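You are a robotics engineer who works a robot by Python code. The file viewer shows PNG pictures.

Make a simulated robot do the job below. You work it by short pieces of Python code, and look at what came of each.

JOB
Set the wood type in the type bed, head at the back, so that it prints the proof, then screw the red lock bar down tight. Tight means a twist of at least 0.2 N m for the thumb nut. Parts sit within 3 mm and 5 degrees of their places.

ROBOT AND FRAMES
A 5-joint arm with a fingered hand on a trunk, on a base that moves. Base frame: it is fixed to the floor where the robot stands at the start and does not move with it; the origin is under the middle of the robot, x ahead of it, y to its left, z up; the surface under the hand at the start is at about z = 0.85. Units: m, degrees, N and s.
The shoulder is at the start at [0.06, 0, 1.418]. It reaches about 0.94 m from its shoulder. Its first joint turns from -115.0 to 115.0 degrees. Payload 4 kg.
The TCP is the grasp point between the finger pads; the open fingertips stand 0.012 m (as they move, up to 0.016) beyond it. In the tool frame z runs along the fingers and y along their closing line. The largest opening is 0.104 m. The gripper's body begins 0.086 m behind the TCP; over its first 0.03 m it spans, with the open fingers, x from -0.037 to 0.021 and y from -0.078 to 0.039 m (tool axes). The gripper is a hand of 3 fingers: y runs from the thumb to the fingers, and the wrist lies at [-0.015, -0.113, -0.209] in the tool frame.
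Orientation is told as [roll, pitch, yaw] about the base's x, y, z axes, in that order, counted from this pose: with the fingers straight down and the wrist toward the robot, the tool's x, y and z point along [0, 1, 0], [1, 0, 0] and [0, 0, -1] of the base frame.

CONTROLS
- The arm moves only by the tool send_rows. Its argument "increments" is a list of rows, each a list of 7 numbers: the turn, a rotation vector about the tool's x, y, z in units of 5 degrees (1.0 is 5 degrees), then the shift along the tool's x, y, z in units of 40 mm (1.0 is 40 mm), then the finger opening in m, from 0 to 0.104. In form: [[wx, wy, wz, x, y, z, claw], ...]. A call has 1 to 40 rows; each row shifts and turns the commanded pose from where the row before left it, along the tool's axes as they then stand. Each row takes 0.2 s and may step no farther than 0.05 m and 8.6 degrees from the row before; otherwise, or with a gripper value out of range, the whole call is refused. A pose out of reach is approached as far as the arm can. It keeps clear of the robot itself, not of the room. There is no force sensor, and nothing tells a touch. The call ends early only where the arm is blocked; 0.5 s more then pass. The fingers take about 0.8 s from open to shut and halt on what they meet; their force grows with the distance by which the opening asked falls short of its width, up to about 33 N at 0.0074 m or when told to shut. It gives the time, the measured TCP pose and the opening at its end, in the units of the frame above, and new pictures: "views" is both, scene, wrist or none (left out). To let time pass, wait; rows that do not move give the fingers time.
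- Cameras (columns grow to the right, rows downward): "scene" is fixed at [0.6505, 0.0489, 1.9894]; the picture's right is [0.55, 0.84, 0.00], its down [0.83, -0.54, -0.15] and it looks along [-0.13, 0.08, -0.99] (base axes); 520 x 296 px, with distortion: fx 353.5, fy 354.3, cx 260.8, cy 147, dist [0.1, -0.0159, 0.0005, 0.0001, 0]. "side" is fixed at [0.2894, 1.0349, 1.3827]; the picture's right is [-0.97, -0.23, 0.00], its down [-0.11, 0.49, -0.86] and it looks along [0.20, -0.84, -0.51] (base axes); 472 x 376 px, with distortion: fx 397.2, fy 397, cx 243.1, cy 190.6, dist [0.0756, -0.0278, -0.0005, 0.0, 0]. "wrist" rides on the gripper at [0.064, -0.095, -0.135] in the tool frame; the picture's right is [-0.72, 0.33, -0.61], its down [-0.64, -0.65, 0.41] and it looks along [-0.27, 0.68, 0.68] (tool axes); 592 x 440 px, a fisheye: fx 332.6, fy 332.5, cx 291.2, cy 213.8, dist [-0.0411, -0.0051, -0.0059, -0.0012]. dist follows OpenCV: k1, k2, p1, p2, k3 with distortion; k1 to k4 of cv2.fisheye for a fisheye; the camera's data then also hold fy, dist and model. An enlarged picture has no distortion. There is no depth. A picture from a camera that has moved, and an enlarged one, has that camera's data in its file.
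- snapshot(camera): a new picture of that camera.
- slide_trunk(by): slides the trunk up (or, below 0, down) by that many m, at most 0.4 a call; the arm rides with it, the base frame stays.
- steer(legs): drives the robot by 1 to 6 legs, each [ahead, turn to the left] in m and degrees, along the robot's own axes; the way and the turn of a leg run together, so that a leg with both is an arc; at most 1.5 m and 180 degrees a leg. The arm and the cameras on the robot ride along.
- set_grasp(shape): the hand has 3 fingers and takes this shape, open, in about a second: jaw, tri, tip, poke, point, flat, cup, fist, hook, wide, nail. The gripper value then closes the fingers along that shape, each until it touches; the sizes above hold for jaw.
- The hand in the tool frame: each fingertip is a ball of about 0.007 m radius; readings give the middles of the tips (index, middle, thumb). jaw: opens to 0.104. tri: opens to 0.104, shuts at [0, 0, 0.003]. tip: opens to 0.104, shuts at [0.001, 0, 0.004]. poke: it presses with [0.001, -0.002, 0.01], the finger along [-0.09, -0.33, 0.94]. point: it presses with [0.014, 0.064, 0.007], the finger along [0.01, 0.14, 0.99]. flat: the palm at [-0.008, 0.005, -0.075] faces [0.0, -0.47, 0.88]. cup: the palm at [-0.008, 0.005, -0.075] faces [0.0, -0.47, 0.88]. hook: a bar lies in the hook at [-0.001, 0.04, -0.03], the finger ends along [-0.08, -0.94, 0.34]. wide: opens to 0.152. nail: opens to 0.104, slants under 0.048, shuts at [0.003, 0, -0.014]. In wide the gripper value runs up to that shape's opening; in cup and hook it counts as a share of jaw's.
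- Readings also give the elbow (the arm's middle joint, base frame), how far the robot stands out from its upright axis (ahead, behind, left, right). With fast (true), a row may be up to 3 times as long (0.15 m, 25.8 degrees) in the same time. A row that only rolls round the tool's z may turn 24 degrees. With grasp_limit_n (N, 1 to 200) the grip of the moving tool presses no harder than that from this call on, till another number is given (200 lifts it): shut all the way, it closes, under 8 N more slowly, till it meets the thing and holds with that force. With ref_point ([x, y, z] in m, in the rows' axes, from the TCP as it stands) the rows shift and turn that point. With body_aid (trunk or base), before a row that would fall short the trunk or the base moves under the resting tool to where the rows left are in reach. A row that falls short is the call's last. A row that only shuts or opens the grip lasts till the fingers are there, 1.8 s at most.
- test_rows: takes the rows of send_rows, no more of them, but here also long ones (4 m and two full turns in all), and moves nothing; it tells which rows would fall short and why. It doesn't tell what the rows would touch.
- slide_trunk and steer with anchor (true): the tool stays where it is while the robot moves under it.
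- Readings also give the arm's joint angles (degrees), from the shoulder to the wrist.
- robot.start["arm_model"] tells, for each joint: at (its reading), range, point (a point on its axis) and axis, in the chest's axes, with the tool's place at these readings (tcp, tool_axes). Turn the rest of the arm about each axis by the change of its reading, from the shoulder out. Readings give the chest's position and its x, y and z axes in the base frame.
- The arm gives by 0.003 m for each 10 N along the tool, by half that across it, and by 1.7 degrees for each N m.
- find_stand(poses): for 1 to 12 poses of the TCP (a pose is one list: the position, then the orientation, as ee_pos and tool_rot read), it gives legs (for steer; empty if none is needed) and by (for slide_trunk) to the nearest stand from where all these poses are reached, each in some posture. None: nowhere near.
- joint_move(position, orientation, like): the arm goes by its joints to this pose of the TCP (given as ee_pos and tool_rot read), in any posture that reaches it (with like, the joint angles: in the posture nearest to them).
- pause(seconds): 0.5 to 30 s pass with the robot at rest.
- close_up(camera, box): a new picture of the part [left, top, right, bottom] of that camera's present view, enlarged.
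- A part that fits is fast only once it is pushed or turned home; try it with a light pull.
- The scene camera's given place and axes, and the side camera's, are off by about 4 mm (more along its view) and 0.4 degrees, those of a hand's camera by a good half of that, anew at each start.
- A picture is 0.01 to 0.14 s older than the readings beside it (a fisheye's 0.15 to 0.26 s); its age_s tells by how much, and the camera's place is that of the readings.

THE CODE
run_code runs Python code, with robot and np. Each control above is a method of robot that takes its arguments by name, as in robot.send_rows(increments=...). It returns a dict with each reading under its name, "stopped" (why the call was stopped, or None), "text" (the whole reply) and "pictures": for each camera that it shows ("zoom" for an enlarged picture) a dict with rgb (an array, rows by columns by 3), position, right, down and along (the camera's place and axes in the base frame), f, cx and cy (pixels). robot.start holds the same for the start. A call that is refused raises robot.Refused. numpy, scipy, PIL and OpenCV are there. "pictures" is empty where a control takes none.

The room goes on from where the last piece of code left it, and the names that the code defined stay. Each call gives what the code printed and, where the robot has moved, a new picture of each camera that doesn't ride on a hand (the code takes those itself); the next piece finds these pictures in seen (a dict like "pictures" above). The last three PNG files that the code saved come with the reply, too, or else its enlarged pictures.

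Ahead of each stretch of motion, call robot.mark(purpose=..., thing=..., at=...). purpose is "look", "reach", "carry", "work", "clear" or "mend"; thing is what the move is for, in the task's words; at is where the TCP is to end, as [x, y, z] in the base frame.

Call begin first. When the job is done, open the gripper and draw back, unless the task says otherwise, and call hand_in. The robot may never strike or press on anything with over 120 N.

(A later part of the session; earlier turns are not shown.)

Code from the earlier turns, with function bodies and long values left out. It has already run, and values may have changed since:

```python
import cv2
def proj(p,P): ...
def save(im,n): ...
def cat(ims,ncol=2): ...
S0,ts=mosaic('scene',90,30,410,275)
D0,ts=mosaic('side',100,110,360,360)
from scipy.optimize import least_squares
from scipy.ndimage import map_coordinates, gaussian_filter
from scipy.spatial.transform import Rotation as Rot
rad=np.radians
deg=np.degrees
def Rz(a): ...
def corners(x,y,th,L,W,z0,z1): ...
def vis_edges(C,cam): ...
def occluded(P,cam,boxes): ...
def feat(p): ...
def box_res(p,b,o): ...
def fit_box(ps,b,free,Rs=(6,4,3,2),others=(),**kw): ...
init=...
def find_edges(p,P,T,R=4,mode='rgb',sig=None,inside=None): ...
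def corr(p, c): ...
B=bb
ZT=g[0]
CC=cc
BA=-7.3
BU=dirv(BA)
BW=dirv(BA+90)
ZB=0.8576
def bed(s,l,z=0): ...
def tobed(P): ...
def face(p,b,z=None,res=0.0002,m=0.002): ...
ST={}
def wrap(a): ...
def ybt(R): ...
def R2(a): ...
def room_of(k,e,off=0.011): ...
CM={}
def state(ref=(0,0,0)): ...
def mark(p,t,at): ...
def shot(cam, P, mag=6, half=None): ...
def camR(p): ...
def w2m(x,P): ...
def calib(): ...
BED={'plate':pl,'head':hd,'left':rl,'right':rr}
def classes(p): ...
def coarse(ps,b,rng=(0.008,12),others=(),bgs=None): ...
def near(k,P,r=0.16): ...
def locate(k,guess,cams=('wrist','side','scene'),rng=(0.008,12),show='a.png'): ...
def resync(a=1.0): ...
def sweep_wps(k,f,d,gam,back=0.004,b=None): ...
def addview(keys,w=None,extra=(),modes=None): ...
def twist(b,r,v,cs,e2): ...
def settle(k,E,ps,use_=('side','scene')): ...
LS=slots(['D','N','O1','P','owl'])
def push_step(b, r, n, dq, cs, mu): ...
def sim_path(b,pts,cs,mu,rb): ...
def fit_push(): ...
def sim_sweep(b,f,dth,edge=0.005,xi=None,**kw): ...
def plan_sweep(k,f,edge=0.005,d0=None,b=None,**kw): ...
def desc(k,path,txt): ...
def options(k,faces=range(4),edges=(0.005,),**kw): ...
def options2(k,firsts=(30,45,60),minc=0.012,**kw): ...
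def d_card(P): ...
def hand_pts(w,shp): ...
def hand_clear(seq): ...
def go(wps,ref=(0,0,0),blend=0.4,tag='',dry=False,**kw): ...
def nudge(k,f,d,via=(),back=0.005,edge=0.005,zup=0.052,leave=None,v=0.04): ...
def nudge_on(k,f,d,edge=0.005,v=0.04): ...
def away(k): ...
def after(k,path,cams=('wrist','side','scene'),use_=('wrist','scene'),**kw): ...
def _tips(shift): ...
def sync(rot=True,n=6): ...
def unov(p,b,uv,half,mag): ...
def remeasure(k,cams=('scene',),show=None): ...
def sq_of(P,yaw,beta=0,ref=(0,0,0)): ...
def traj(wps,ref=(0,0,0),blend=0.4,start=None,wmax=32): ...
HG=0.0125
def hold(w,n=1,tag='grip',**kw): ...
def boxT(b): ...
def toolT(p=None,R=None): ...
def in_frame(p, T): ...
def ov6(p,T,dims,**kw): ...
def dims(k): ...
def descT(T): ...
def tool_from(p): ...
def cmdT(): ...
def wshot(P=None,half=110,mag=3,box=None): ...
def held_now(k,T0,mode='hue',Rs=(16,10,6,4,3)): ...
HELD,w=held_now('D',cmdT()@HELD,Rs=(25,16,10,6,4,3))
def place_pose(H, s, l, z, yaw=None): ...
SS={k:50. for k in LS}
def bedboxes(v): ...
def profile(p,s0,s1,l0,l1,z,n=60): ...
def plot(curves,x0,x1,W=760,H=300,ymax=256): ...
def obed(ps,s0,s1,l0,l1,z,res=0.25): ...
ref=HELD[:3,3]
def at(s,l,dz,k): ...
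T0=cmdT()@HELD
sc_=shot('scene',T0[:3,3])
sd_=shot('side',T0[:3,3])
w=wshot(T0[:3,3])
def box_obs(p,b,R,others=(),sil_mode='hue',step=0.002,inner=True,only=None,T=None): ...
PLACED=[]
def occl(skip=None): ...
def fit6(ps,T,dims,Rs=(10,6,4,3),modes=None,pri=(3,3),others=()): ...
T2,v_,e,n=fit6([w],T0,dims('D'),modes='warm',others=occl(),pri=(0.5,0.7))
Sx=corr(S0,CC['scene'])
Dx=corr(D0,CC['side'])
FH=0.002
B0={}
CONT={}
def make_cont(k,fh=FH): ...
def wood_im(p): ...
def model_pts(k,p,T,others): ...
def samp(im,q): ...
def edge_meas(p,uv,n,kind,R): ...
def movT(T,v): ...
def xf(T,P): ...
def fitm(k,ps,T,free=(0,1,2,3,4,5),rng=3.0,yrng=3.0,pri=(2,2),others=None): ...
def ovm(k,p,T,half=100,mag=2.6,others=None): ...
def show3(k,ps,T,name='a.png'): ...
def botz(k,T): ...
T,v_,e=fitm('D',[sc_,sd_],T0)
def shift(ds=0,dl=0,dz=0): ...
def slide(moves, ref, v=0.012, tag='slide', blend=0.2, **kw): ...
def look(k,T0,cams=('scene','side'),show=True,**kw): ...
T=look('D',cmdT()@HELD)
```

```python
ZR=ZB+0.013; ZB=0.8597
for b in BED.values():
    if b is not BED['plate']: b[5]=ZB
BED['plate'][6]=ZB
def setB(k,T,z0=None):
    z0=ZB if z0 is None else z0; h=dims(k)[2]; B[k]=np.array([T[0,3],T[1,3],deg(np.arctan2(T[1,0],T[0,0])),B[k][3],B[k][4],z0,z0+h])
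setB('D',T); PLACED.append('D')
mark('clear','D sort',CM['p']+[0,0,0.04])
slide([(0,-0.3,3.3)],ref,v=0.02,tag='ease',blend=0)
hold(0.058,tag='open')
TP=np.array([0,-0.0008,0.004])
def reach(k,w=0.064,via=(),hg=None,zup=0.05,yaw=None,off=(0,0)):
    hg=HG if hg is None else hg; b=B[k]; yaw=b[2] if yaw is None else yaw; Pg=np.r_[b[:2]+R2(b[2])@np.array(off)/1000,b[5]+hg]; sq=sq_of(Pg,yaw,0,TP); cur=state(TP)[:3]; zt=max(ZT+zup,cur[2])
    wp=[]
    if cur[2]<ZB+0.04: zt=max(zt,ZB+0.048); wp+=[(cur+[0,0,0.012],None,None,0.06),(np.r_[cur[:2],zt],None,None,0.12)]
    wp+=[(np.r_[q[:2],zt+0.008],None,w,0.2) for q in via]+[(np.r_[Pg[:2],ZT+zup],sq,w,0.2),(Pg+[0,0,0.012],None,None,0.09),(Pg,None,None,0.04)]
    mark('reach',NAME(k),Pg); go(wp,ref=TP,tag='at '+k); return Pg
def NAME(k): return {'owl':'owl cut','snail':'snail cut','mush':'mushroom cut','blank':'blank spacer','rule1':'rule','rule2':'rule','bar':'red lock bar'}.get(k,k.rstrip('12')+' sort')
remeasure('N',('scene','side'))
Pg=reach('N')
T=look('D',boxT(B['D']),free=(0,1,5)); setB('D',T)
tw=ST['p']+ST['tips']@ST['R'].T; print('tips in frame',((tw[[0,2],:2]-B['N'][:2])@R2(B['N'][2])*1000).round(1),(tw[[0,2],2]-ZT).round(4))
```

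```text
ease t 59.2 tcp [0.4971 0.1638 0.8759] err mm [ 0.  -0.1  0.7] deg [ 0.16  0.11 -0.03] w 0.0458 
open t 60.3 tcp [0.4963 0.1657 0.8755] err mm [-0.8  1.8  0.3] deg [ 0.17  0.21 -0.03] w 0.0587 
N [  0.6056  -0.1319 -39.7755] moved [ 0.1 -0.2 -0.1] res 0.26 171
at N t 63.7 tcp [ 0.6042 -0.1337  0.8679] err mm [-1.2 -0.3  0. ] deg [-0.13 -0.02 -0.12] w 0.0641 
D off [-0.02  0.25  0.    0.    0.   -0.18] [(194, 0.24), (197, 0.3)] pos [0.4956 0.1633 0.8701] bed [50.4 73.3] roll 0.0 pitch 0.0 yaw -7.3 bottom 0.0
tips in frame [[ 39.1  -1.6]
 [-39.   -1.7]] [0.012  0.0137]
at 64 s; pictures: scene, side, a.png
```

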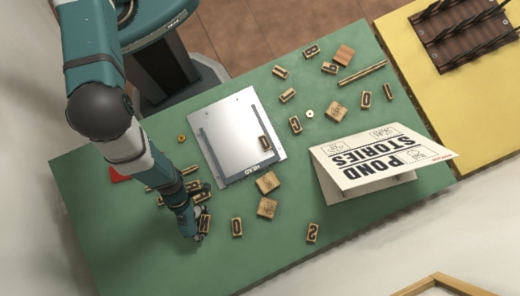

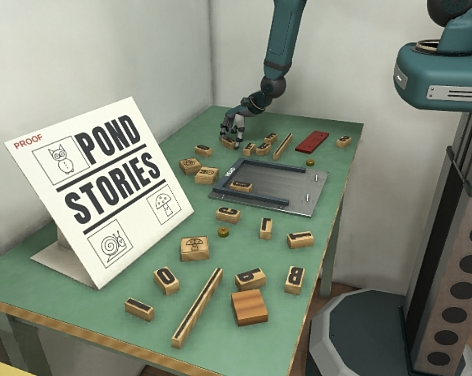

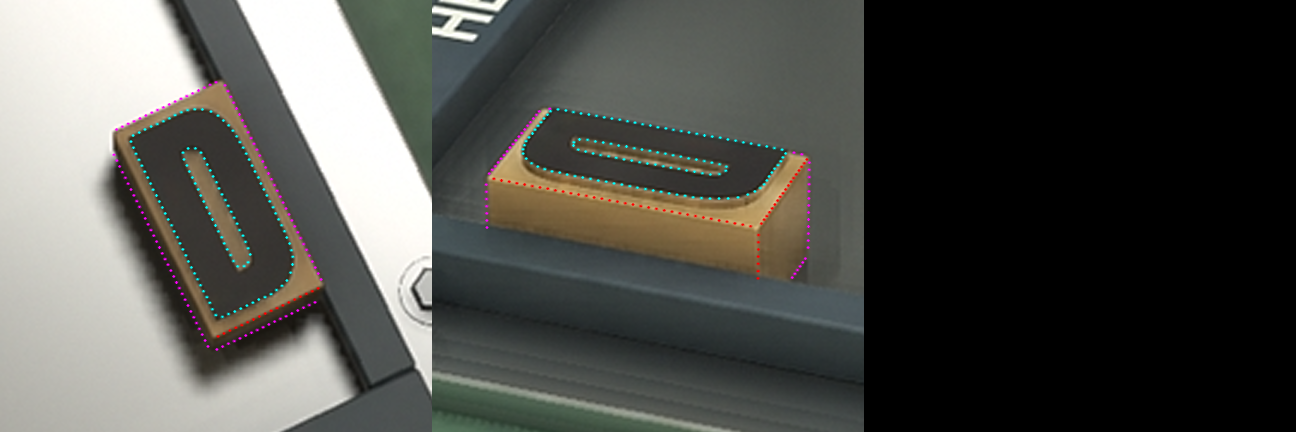

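```python
GF=8
def pick(k,mode='warm'):
    global HELD
    mark('carry',NAME(k),bed(SS[k],LS[k],ZB+HG)); hold(0.0,grasp_limit_n=GF,tag='grip '+k)
    T0=boxT(B[k]); ctr=(ST['tips'][0]+ST['tips'][2])/2
    w=wshot(T0[:3,3]); T,v_,e=fitm(k,[w],T0,free=(0,1,5),rng=3,others=[],pri=(2,1.5)); print('gripped',v_.round(2),e,'tips',ST['tips'][[0,2]].round(4).tolist())
    HELD=np.linalg.inv(cmdT())@T; ST['pickT']=T; save(ovm(k,w,T,240,0.9,[]),'b.png')
    assert ST['w']>dims(k)[0]-0.012
def carry(k,gap=3.0,dz=1.2,via=(),side=-1,zup=0.040,s=None):
    ref=HELD[:3,3]; hh=dims(k)[2]/2; P,sq,roll=place_pose(HELD,SS[k] if s is None else s,LS[k]+side*gap,ZB+hh+dz/1000); print('roll at place %.1f'%roll)
    cur=state(ref)[:3]; zt=ZB+hh+zup
    wp=[(cur+[0,0,0.010],None,None,0.06),(np.r_[cur[:2],zt],None,None,0.12)]+[(np.r_[q[:2],zt+0.004],None,None,0.2) for q in via]+[(np.r_[P[:2],zt],sq,None,0.2),(np.r_[P[:2],ZB+hh+0.028],None,None,0.06),(P+[0,0,0.006],None,None,0.05),(P,None,None,0.025)]
    go(wp,ref=ref,tag='carry '+k); return look(k,cmdT()@HELD)
def seat(k,T,over=0.6,side=1,press=0.3,opento=0.058):
    ref=HELD[:3,3]; s,l=tobed(T[:3,3]); yerr=wrap(deg(np.arctan2(T[1,0],T[0,0]))-BA); roll=deg(np.arcsin(T[2,1]))
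    ov=over+0.5*26*abs(rad(yerr))
    slide([(SS[k]-s,LS[k]+side*ov-l,-botz(k,T)*0.5),(0,0,-botz(k,T)*0.5-press)],ref,tag='seat '+k)
    T2=T.copy(); T2[:3,3]=bed(SS[k],LS[k],ZB+dims(k)[2]/2); T2[:3,:3]=Rz(BA)
    T2=look(k,T2,rng=1,yrng=0,pri=(1,1)); return T2
def release(k,T,opento=0.058):
    setB(k,T); PLACED.append(k); mark('clear',NAME(k),CM['p']+[0,0,0.04]); hold(opento,tag='open')
def next_l(k,prev,side=-1): return tobed(B[prev][:2])[1]+side*(B[prev][4]+B[k][4])*500
LS['N']=next_l('N','D'); print(LS['N'],{k:round(B[k][4]*1000,2) for k in LS})
pick('N'); T=carry('N')
```

```text
45.43656941168858 {'D': np.float64(27.8), 'N': np.float64(27.94), 'O1': np.float64(27.53), 'P': np.float64(27.34), 'owl': np.float64(63.51)}
grip N t 65.2 tcp [ 0.6042 -0.1338  0.8681] err mm [-1.2 -0.4  0.2] deg [-0.13 -0.02 -0.12] w 0.0463 
gripped [1.26 1.69 0.   0.   0.   0.39] [(221, 0.38)] tips [[0.002, 0.0293, 0.0042], [0.0008, -0.0324, 0.0032]]
roll at place -1.8
carry N t 68.7 tcp [0.4901 0.1303 0.8782] err mm [-1.   0.3  0.9] deg [-0.06  0.22  0.13] w 0.0463 
N off [-1.35  0.04  0.78 -0.9  -0.17  0.19] [(140, 0.22), (164, 0.28)] pos [0.4906 0.1329 0.8721] bed [51.3 42.5] roll -2.7 pitch -0.2 yaw -7.3 bottom 1.98
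at 69 s; pictures: scene, side, b.png, a.png
```

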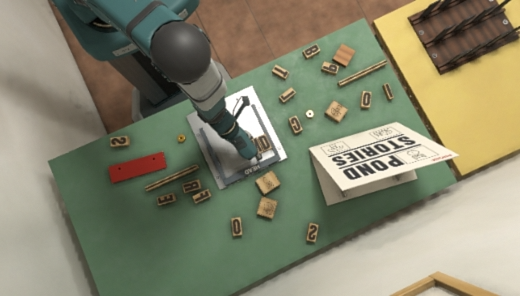

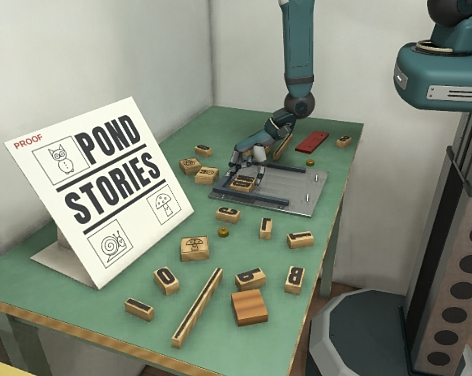

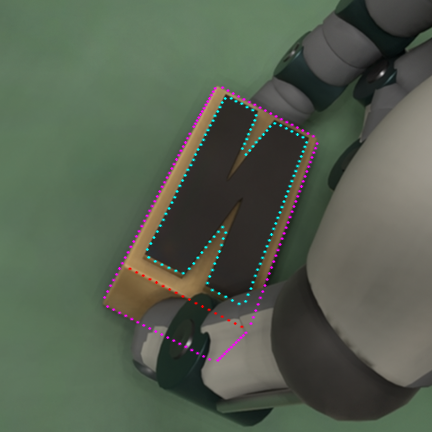

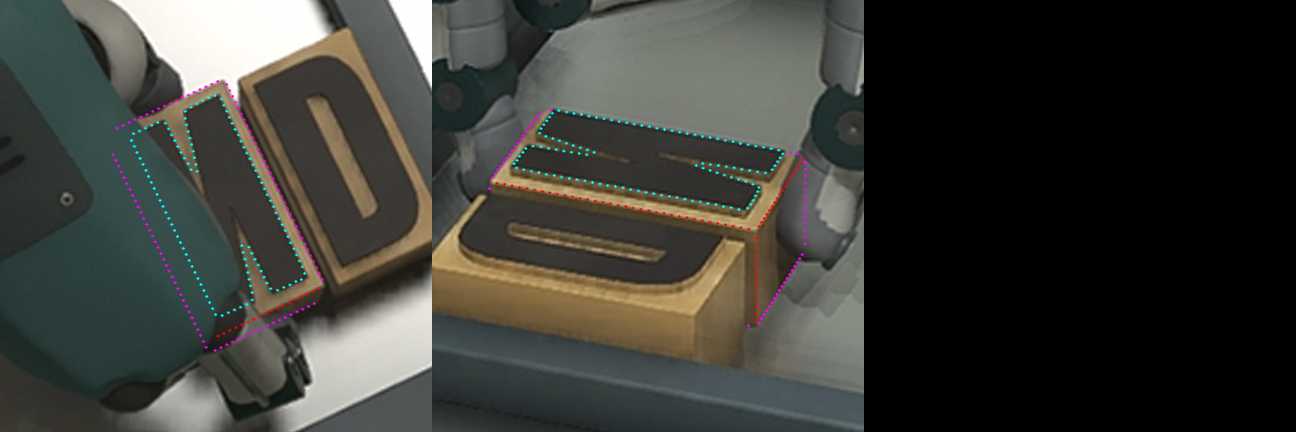

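```python
T=seat('N',T,over=0.8,press=0.3)
release('N',T)
remeasure('O1',('scene','side'))
Pg=reach('O1')
for k in ['D','N']: T=look(k,boxT(B[k]),free=(0,1,5),rng=1,yrng=0); setB(k,T)
```

```text
seat N t 69.9 tcp [0.4926 0.1342 0.8772] err mm [-0.3  0.7  2.2] deg [-0.01  0.01  0.13] w 0.0463 
N off [-0.41  0.25  0.23  0.54 -0.51  0.26] [(104, 0.21), (158, 0.26)] pos [0.492  0.1359 0.8703] bed [50.4 45.7] roll 0.5 pitch -0.5 yaw -7.3 bottom 0.23
open t 71.2 tcp [0.4924 0.1346 0.8771] err mm [-0.5  1.1  2.1] deg [-0.01  0.01  0.13] w 0.0581 
O1 [  0.6689  -0.0539 -25.6795] moved [-0.1 -0.1 -0.1] res 0.22 179
at O1 t 74.3 tcp [ 0.6692 -0.056   0.8689] err mm [ 0.  -0.9  0.9] deg [-0.14 -0.04  0.08] w 0.0644 
D off [-0.07 -0.07  0.    0.    0.   -0.01] [(194, 0.25), (203, 0.22)] pos [0.4955 0.1632 0.8701] bed [50.5 73.2] roll 0.0 pitch 0.0 yaw -7.3 bottom 0.0
N off [-0.21 -0.16  0.    0.    0.   -0.17] [(155, 0.26), (188, 0.34)] pos [0.4917 0.1358 0.8701] bed [50.6 45.5] roll 0.0 pitch 0.0 yaw -7.4 bottom 0.0
at 74 s; pictures: scene, side, a.png
```

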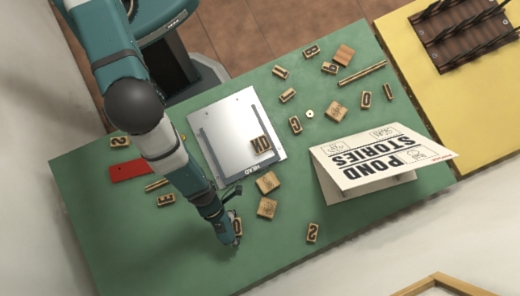

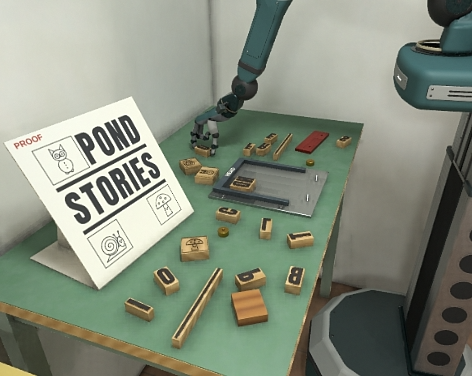

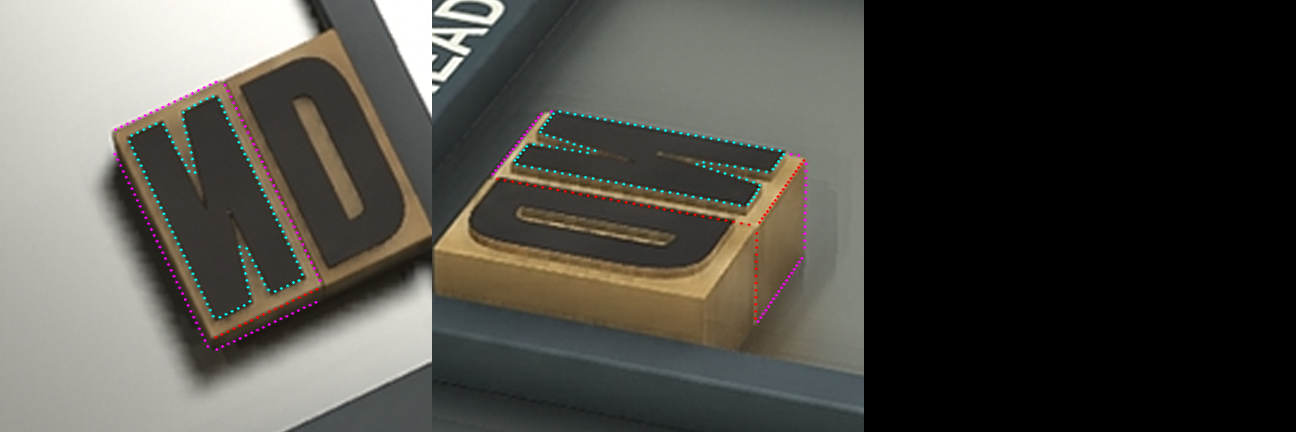

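```python
def sane(k,T,gap=3.0,side=-1):
    s,l=tobed(T[:3,3]); assert abs(s-SS[k])<3.5 and abs(l-LS[k]-side*gap)<2.6 and -1<botz(k,T)<4 and abs(wrap(deg(np.arctan2(T[1,0],T[0,0]))-BA))<3,'unexpected pose'
def seated(k,T):
    s,l=tobed(T[:3,3]); assert abs(l-LS[k])<0.8 and abs(botz(k,T))<0.9,'not seated'
LS['O1']=next_l('O1','N'); pick('O1'); T=carry('O1'); sane('O1',T)
T=seat('O1',T,over=0.7,press=0.1); seated('O1',T); release('O1',T)
remeasure('P',('scene','side'))
Pg=reach('P')
for k in ['N','O1']: T=look(k,boxT(B[k]),free=(0,1,5),rng=1,yrng=0); setB(k,T)
```

```text
grip O1 t 75.8 tcp [ 0.6691 -0.056   0.8691] err mm [-0.1 -0.9  1.1] deg [-0.14 -0.04  0.08] w 0.0459 
gripped [0.39 1.64 0.   0.   0.   0.21] [(224, 0.29)] tips [[0.0, 0.0293, 0.0047], [-0.0002, -0.0318, 0.0032]]
roll at place -0.2
carry O1 t 79.2 tcp [0.4907 0.1042 0.8773] err mm [2.3 1.6 0. ] deg [ 0.27  0.27 -0.15] w 0.0462 
O1 off [-0.17  1.06 -0.38 -0.14 -0.03 -0.29] [(112, 0.19), (175, 0.27)] pos [0.4883 0.1063 0.8709] bed [50.2 15.8] roll -0.4 pitch -0.0 yaw -7.8 bottom 0.82
seat O1 t 80.1 tcp [0.4888 0.1036 0.8755] err mm [-0.1 -1.7 -0.9] deg [ 0.11  0.29 -0.15] w 0.0462 
O1 off [-0.86 -0.64  0.01  0.35  0.07 -0.02] [(105, 0.4), (166, 0.15)] pos [0.4878 0.1077 0.8701] bed [50.9 17.1] roll 0.3 pitch 0.1 yaw -7.6 bottom 0.01
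open t 81.4 tcp [0.4888 0.1037 0.8753] err mm [-0.1 -1.6 -1.1] deg [ 0.11  0.29 -0.15] w 0.058 
P [ 0.4028  0.4852 37.775 ] moved [-0.1 -0.3 -0.1] res 0.22 187
at P t 85.1 tcp [0.4042 0.4856 0.8675] err mm [ 0.3  0.5 -0.5] deg [ 0.15 -0.01  0.03] w 0.0632 
N off [-0.01 -0.06  0.    0.    0.    0.08] [(152, 0.22), (198, 0.24)] pos [0.4917 0.1357 0.8701] bed [50.6 45.5] roll 0.0 pitch 0.0 yaw -7.4 bottom 0.0
O1 off [-0.01  0.2   0.    0.    0.   -0.16] [(214, 0.31), (182, 0.27)] pos [0.4878 0.1079 0.8701] bed [50.9 17.3] roll 0.0 pitch 0.0 yaw -7.7 bottom 0.0
at 85 s; pictures: scene, side, b.png, a.png
```

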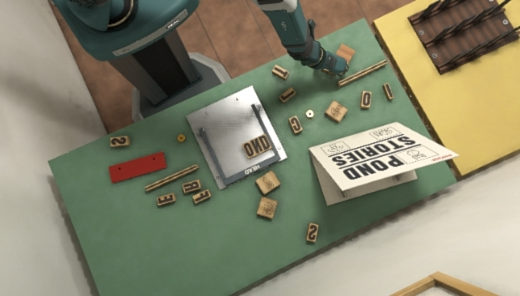

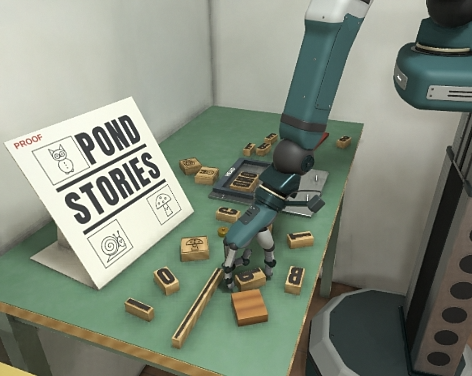

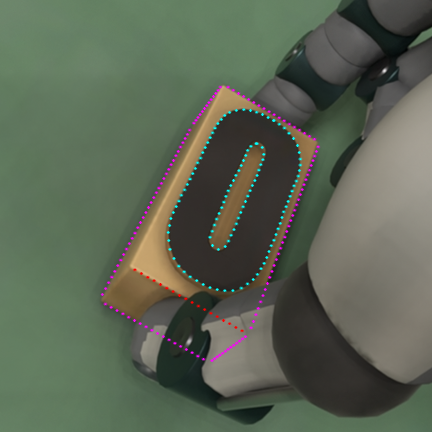

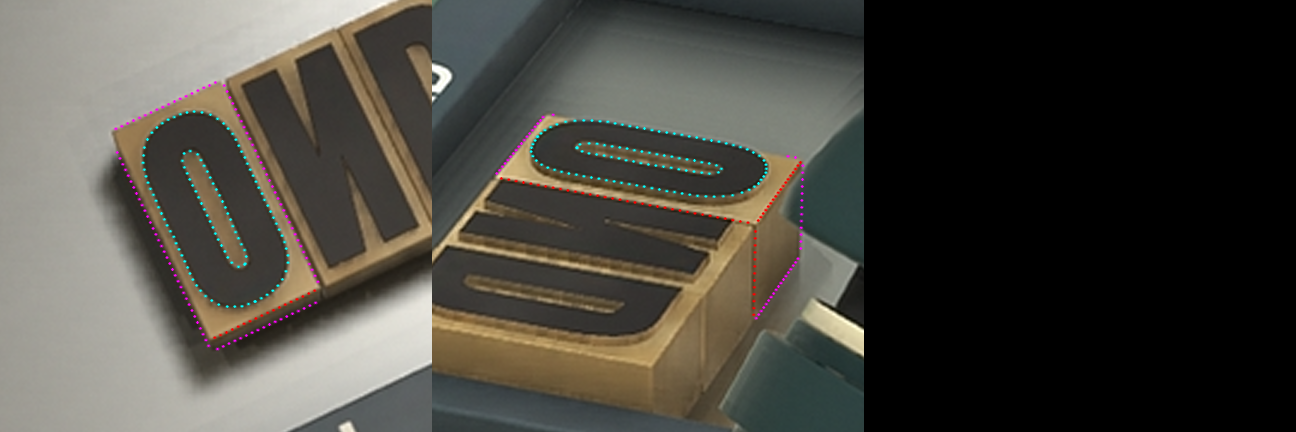

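```python
def packed_l(order):
    l=87.15; o={}
    for k in order: o[k]=l-B[k][4]*500+0.03; l-=B[k][4]*1000-0.06
    return o,l
pk,end=packed_l(['D','N','O1','P','owl']); print(pk,end); LS.update(pk)
pick('P'); T=carry('P'); sane('P',T)
T=seat('P',T,over=1.6,press=0.0); seated('P',T); release('P',T)
remeasure('owl',('scene','side'))
Pg=reach('owl',w=0.062,hg=0.0135)
tw=ST['p']+ST['tips']@ST['R'].T; print('tips in frame',((tw[[0,2],:2]-B['owl'][:2])@R2(B['owl'][2])*1000).round(1),(tw[[0,2],2]-ZT).round(4))
for k in ['O1','P']: T=look(k,boxT(B[k]),free=(0,1,5),rng=1,yrng=0); setB(k,T)
```

```text
{'D': np.float64(73.27936790141928), 'N': np.float64(45.466535422139465), 'O1': np.float64(17.78711516760901), 'P': np.float64(-9.591642449980762), 'owl': np.float64(-54.955729158466994)} -86.67827812319484
grip P t 86.6 tcp [0.4043 0.4855 0.8676] err mm [ 0.4  0.4 -0.4] deg [ 0.15 -0.01  0.03] w 0.0466 
gripped [ 0.39 -0.37  0.    0.    0.    0.06] [(235, 0.17)] tips [[0.0, 0.0296, 0.0039], [-0.0003, -0.033, 0.0027]]
roll at place 0.1
carry P t 91.1 tcp [0.4851 0.079  0.8766] err mm [ 0.   1.4 -0.7] deg [ 0.09 -0.11 -0.2 ] w 0.0461 
P off [-0.61 -0.18 -0.16 -1.16  0.58 -0.45] [(64, 0.27), (138, 0.24)] pos [0.4841 0.078  0.8712] bed [ 50.6 -12.8] roll -1.1 pitch 0.6 yaw -8.0 bottom 1.04
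seat P t 92.0 tcp [0.4853 0.0812 0.8776] err mm [-1.  -1.1  1.3] deg [-0.14  0.02  0.  ] w 0.0459 
P off [-0.85  0.13  0.75 -1.13  0.61 -0.55] [(29, 0.23), (136, 0.21)] pos [0.4843 0.0813 0.8709] bed [50.9 -9.5] roll -1.1 pitch 0.6 yaw -8.1 bottom 0.75
open t 93.1 tcp [0.4854 0.0817 0.8776] err mm [-0.9 -0.6  1.3] deg [-0.14  0.02  0.  ] w 0.0591 
owl [ 0.6078  0.1029 -0.5297] moved [ 0.2 -0.1  0.2] res 0.22 230
at owl t 95.4 tcp [0.608  0.1033 0.8683] err mm [-0.6  0.9 -0.8] deg [ 0.14  0.1  -0.37] w 0.0625 
tips in frame [[ 38.3   0.2]
 [-38.5   0.7]] [0.0128 0.0132]
O1 off [-0.08  0.59  0.    0.    0.   -0.21] [(40, 0.26), (193, 0.3)] pos [0.4878 0.1085 0.8701] bed [50.9 17.9] roll 0.0 pitch 0.0 yaw -7.9 bottom 0.0
P off [ 0.17 -0.09  0.    0.    0.    0.89] [(3, 0.51), (153, 0.26)] pos [0.4844 0.0812 0.8701] bed [50.7 -9.6] roll 0.0 pitch 0.0 yaw -7.2 bottom 0.0
at 95 s; pictures: scene, side, b.png, a.png
```

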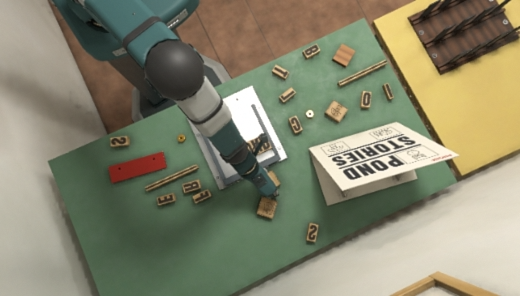

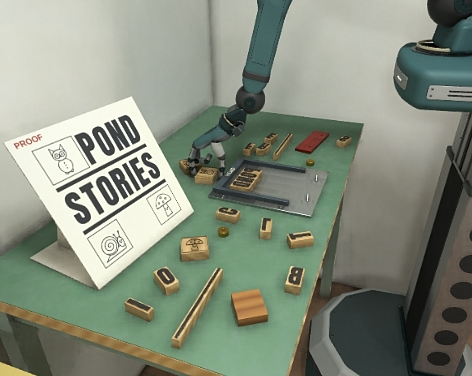

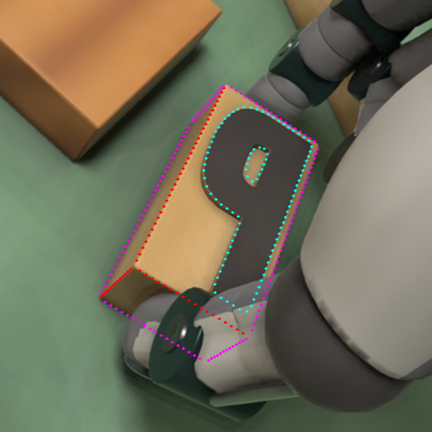

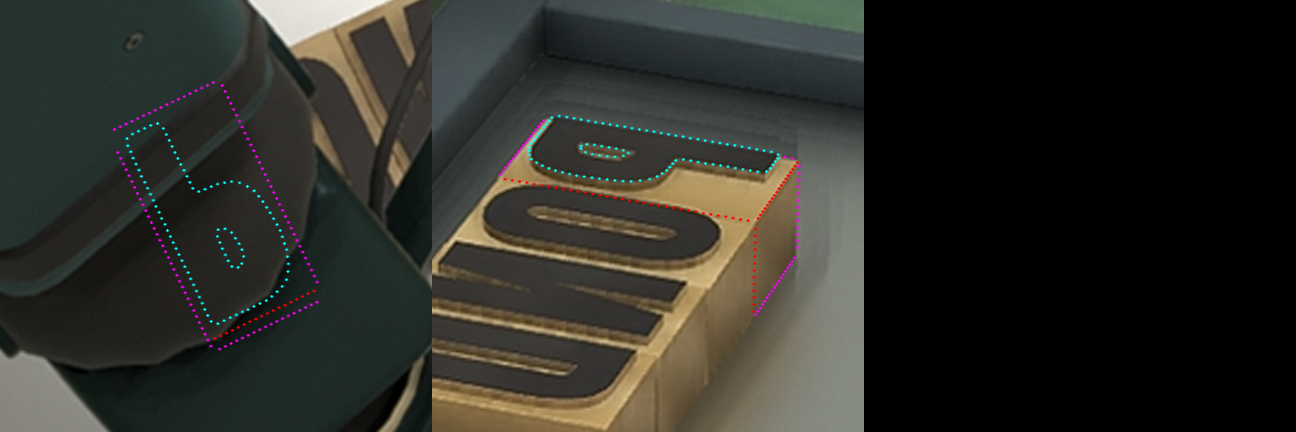

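```python
print('rail top',(ZR-ZB)*1000)
pick('owl'); T=carry('owl',gap=2.5,dz=15.0)
w=wshot(T[:3,3],half=140); save(w['rgb'],'b.png')
```

```text
rail top 11.230930576894504
grip owl t 96.9 tcp [0.6083 0.1031 0.8686] err mm [-0.3  0.7 -0.5] deg [ 0.14 -0.   -0.37] w 0.0458 
gripped [0.52 0.36 0.   0.   0.   0.13] [(121, 0.06)] tips [[-0.0005, 0.0299, 0.0043], [0.0, -0.0321, 0.0031]]
roll at place 0.2
carry owl t 99.8 tcp [0.4781 0.0326 0.8935] err mm [-0.9 -0.1  1.3] deg [-0.17  0.02  0.16] w 0.0461 
owl off [-1.64 -0.85 -0.65 -0.1  -0.24  0.23] [(80, 0.13), (147, 0.21)] pos [0.4771 0.033  0.8845] bed [ 51.6 -58.3] roll 0.1 pitch -0.2 yaw -7.3 bottom 14.35
at 100 s; pictures: scene, side, a.png, b.png
```

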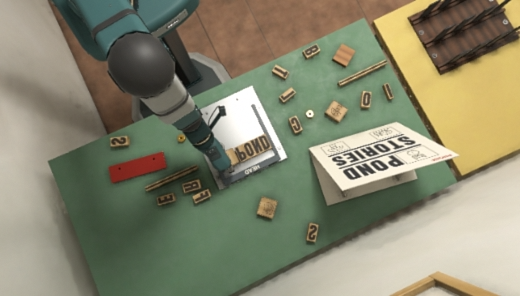

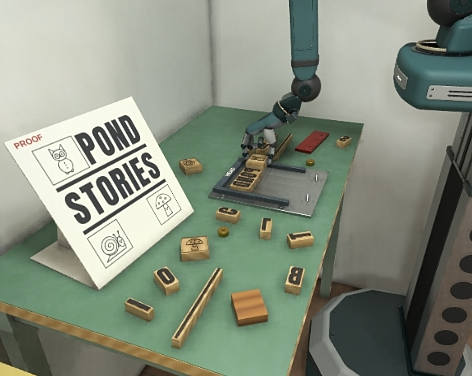

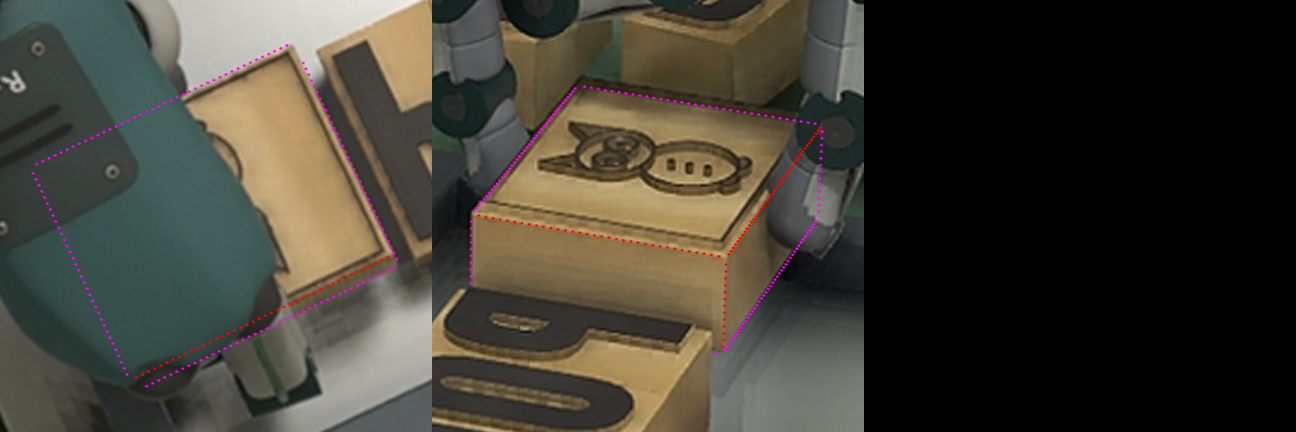

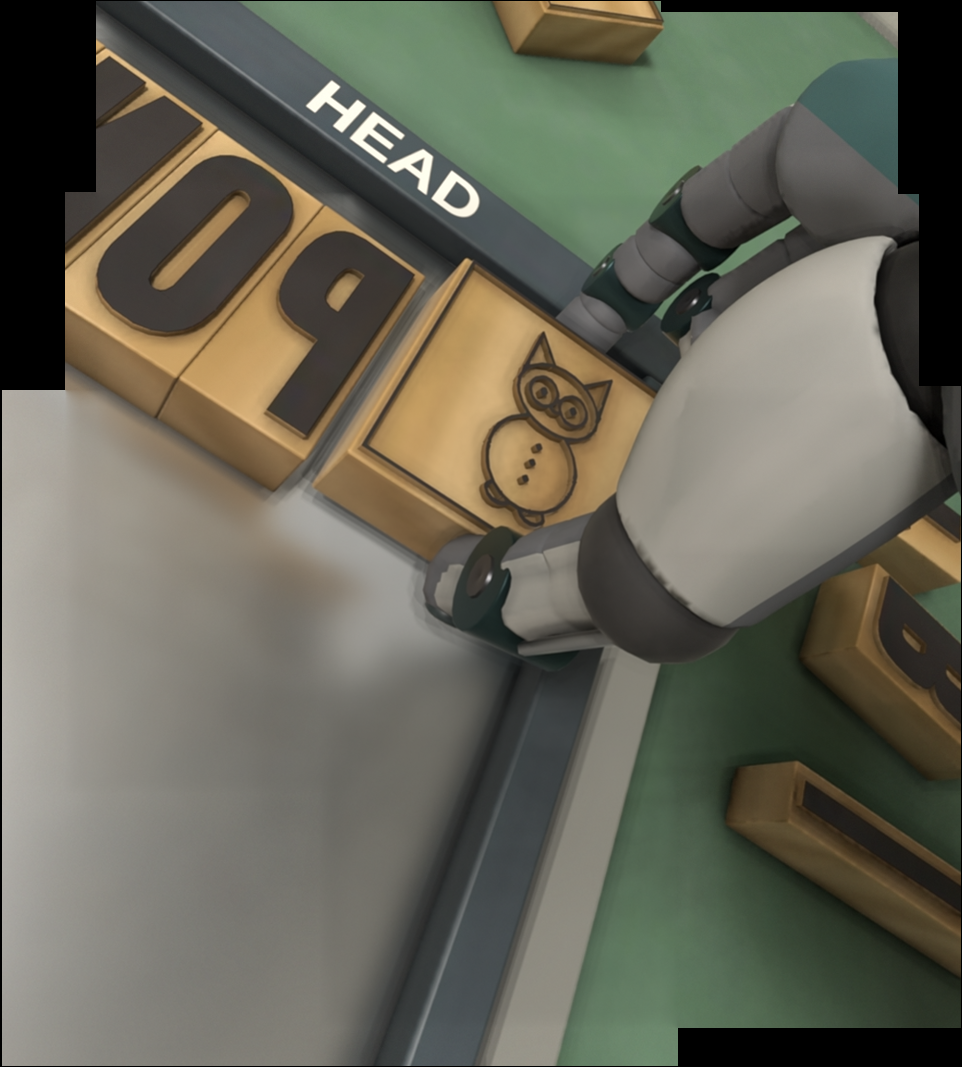

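```python
ref=HELD[:3,3]
slide([(-1.0,3.35+0.9,-0.5)],ref,tag='touch P'); 
T0=T.copy(); T0[:3,3]+=shift(-1,3.35,-0.5); T=look('owl',T0,rng=1,yrng=0,pri=(1,1))
if tobed(T[:3,3])[1]>-55.3:
    slide([(0,0,-7.5)],ref,tag='enter'); T0=T.copy(); T0[:3,3]+=shift(0,0,-7.5); T=look('owl',T0,rng=2,yrng=0,pri=(1,2))
w=wshot(T[:3,3],half=110); save(w['rgb'],'b.png')
```

```text
touch P t 100.7 tcp [0.4794 0.0363 0.8919] err mm [-1.1 -0.5  0.2] deg [-0.07 -0.09 -0.24] w 0.0461 
owl off [ 0.48 -2.39 -0.23 -0.3  -0.03 -0.49] [(72, 0.3), (140, 0.29)] pos [0.4787 0.0338 0.8837] bed [ 50.1 -57.3] roll -0.2 pitch -0.3 yaw -7.8 bottom 13.62
at 101 s; pictures: scene, side, a.png, b.png
```

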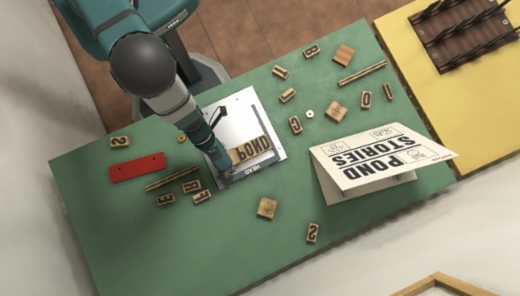

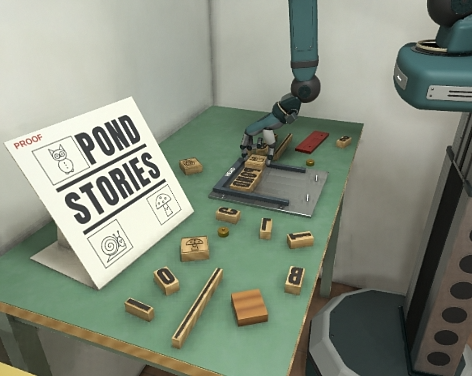

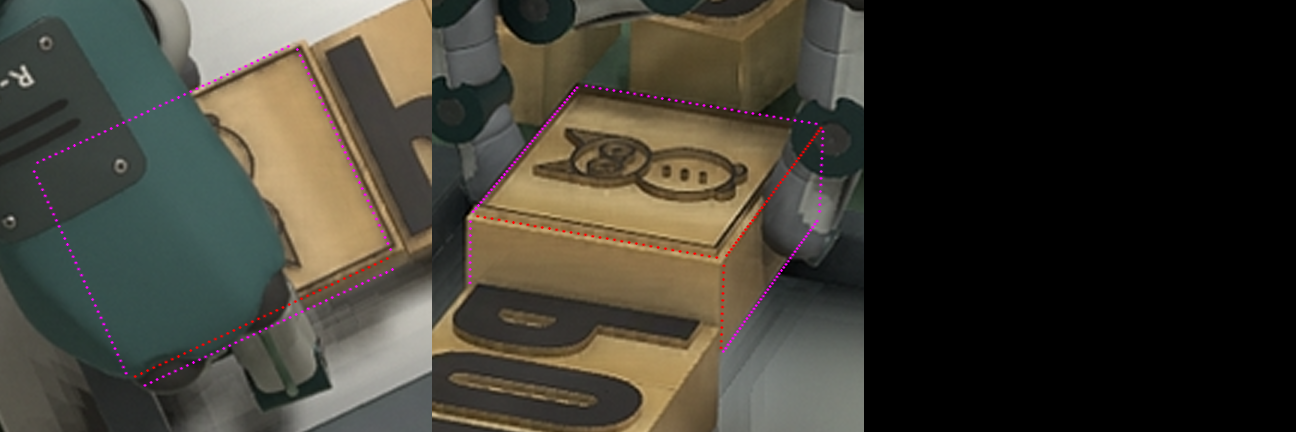

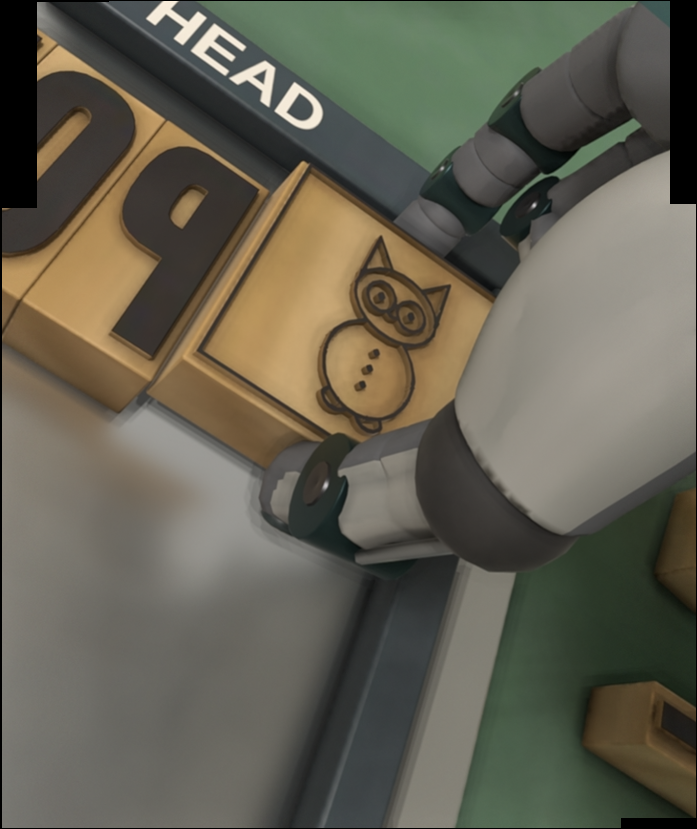

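```python
def make_art(k,fh=FH):
    b=B0[k]; res=0.0001; f=face(Sx,b,b[6]+fh,res,0).astype(np.float32); wd=cv2.GaussianBlur(f[...,0]-f[...,2],(0,0),2); bg=cv2.GaussianBlur(cv2.dilate(wd,np.ones((31,31))),(0,0),10)
    m=(wd<0.68*bg).astype(np.uint8); m[:8]=m[-8:]=0; m[:,:8]=m[:,-8:]=0
    cs,_=cv2.findContours(m,cv2.RETR_LIST,cv2.CHAIN_APPROX_NONE); P=[];Nn=[]; sm=cv2.GaussianBlur(m.astype(np.float32),(0,0),3); gy,gx=np.gradient(sm)
    for c in cs:
        if len(c)<100: continue
        for (u,v) in c[::22,0]:
            g=np.array([gy[v,u],gx[v,u]]); n=np.linalg.norm(g)
            if n<0.09 or min(u,v,m.shape[1]-u,m.shape[0]-v)<11: continue
            g/=n; P.append([b[3]/2-v*res,b[4]/2-u*res,(b[6]-b[5])/2+fh]); Nn.append([g[0],g[1],0])
    return np.array(P),np.array(Nn)
ART={k:make_art(k) for k in ['owl','snail','mush']}
_model_pts=model_pts
def model_pts(k,p,T,others):
    if k in ART and p.get('cam','')!='wrist' and p['along'][2]<-0.9:
        CONT[k]=ART[k]
        try: return _model_pts(k,p,T,others)
        finally: del CONT[k]
    return _model_pts(k,p,T,others)
T=look('owl',T0,rng=1,yrng=0,pri=(1,1))
if tobed(T[:3,3])[1]>-55.4:
    slide([(0,0,-7.5)],ref,tag='enter'); T0=T.copy(); T0[:3,3]+=shift(0,0,-7.5); T=look('owl',T0,rng=2,yrng=0,pri=(1,2))
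w=wshot(T[:3,3],half=110); save(w['rgb'],'b.png')
```

```text
owl off [ 0.35  0.71 -0.01  1.68 -0.33 -0.43] [(124, 0.54), (144, 0.27)] pos [0.479  0.0369 0.884 ] bed [ 50.3 -54.2] roll 1.8 pitch -0.6 yaw -7.7 bottom 13.84
enter t 101.9 tcp [0.4793 0.0356 0.8852] err mm [-1.2 -1.2  1. ] deg [ 0.03 -0.11  0.06] w 0.0461 
owl off [-1.62  0.03  2.98  0.57 -0.02  0.95] [(79, 0.47), (148, 0.36)] pos [0.4773 0.037  0.8794] bed [ 51.9 -54.3] roll 2.4 pitch -0.6 yaw -6.8 bottom 9.3
at 102 s; pictures: scene, side, a.png, b.png
```

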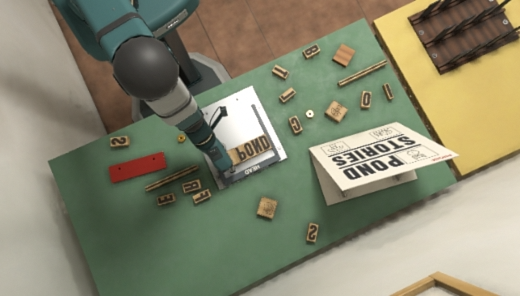

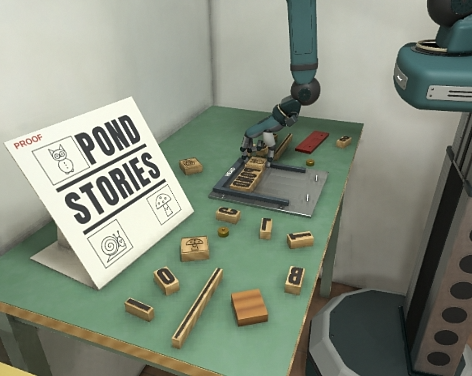

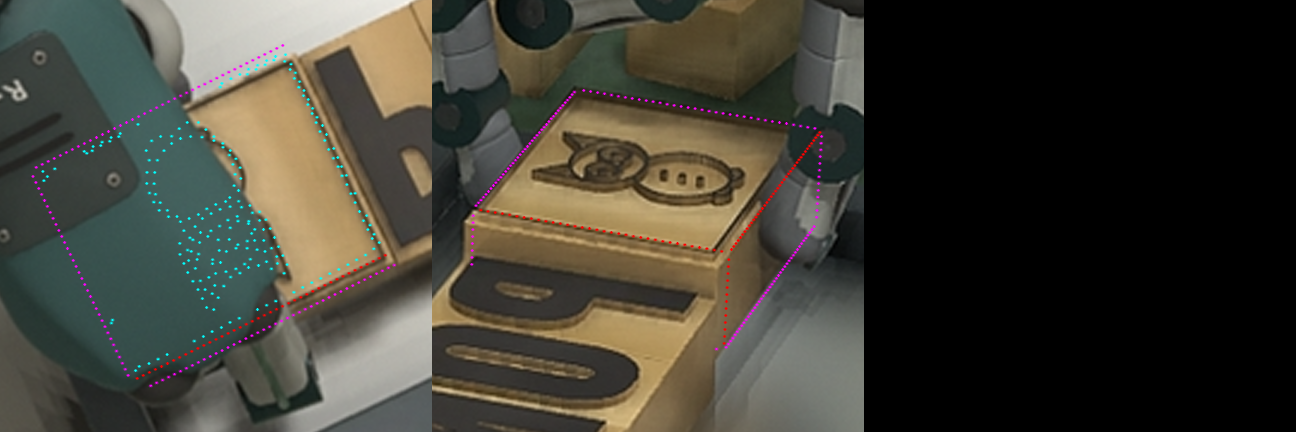

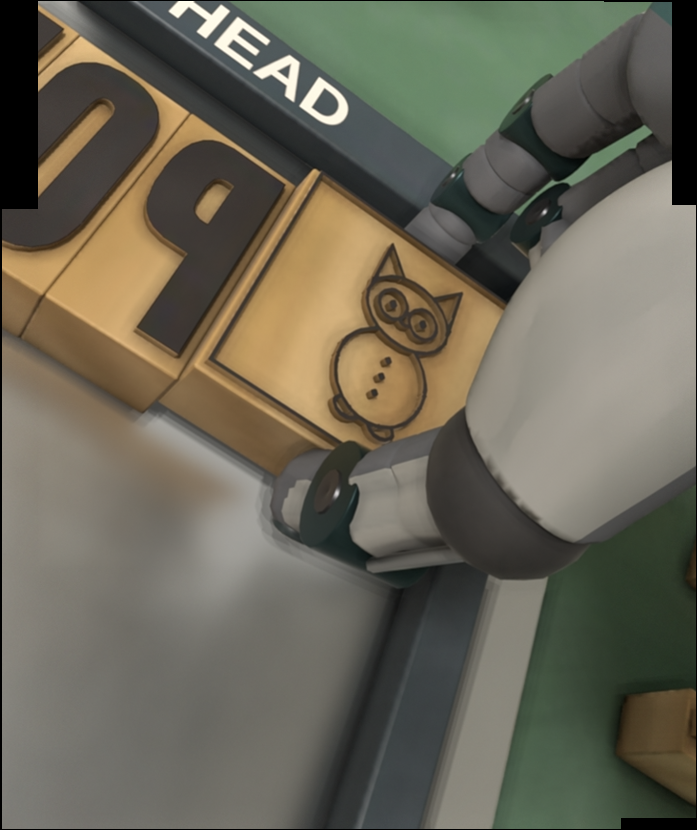

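```python
slide([(0,-0.3,-6.7)],ref,tag='down')
T0=np.eye(4); T0[:3,:3]=Rz(BA); T0[:3,3]=bed(50.3,-55.0,ZB+dims('owl')[2]/2)
ps=[wshot(T0[:3,3]),shot('scene',T0[:3,3]),shot('side',T0[:3,3])]; show3('owl',ps,T0); save(ps[0]['rgb'],'b.png')
```

```text
down t 103.0 tcp [0.4802 0.0359 0.877 ] err mm [-0.3 -0.6 -0.5] deg [-0.03  0.   -0.14] w 0.0465
at 103 s; pictures: scene, side, a.png, b.png
```

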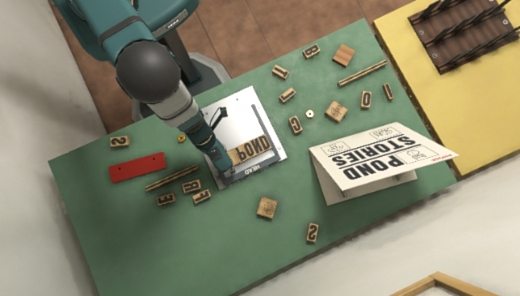

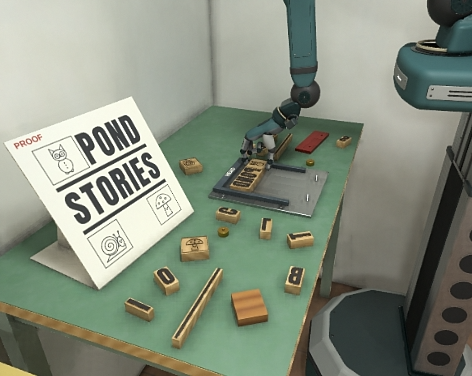

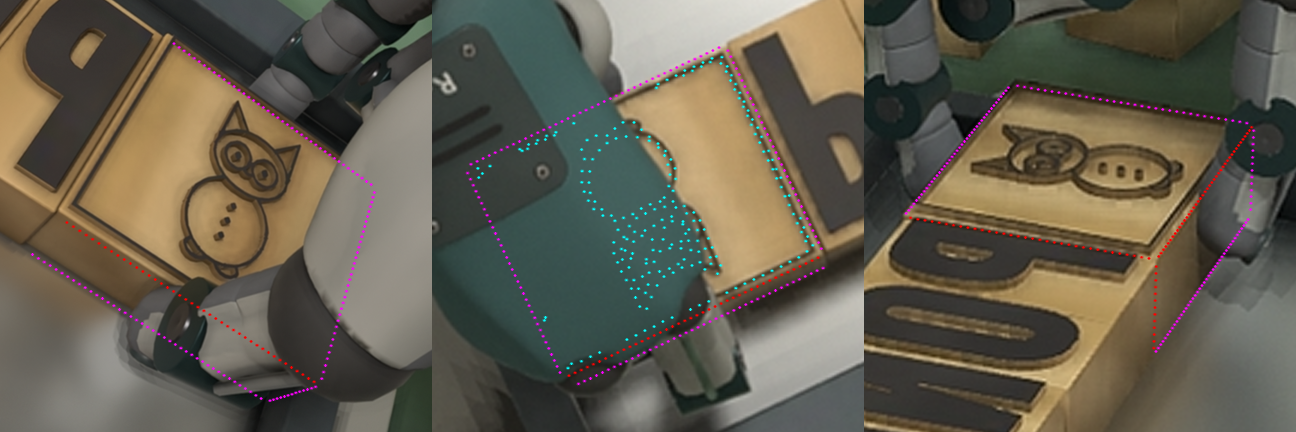

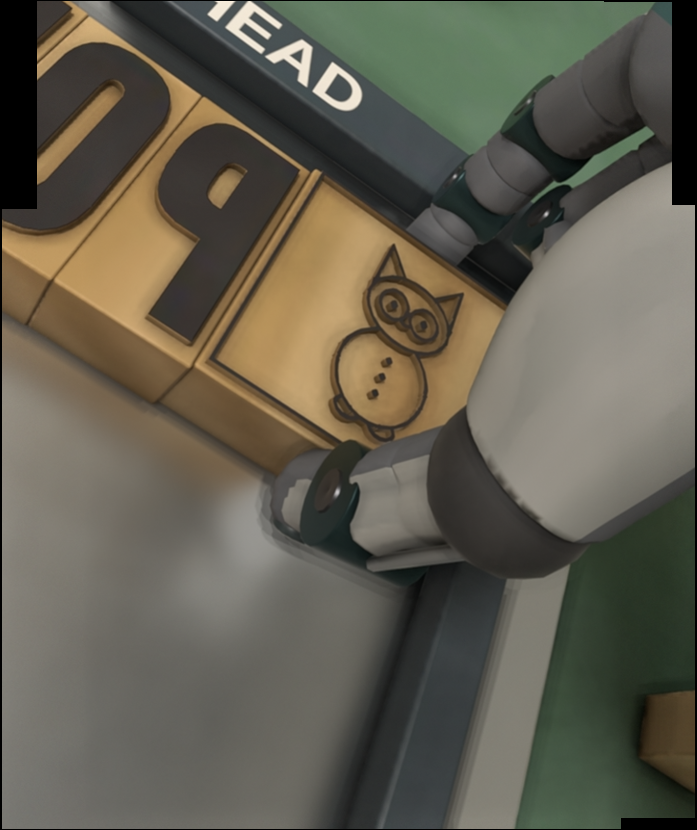

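```python
release('owl',T0)
remeasure('rule1',('scene','side'))
print('room',room_of('rule1',B['rule1'],0.012))
LS['rule1']=0.; SS['rule1']=50.6+26+27+6.5
Pg=reach('rule1',w=0.024,hg=0.0125)
tw=ST['p']+ST['tips']@ST['R'].T; print('tips in frame',((tw[[0,2],:2]-B['rule1'][:2])@R2(B['rule1'][2])*1000).round(1),(tw[[0,2],2]-ZT).round(4))
sc_=shot('scene',bed(50,0,ZB+0.02),half=36); save(obed(sc_,-25,110,-105,105,ZB+0.021,0.2),'b.png')
w=wshot(Pg,half=150); save(ovm('rule1',w,boxT(B['rule1']),450,0.9,[]),'a.png')
```

```text
open t 104.3 tcp [0.4799 0.0358 0.8768] err mm [-0.6 -0.7 -0.7] deg [-0.03  0.   -0.14] w 0.0577 
rule1 [ 0.4278 -0.144  -8.5855] moved [-0.   0.1 -0. ] res 0.19 375
room (np.float64(0.014265624952143886), 'bar')
at rule1 t 107.0 tcp [ 0.4275 -0.1443  0.8698] err mm [-1.2 -0.9  1.8] deg [-0.04  0.01 -0.21] w 0.0225 
tips in frame [[ 19.1  -0.9]
 [-19.3  -0.6]] [0.0144 0.015 ]
at 107 s; pictures: scene, side, b.png, a.png
```

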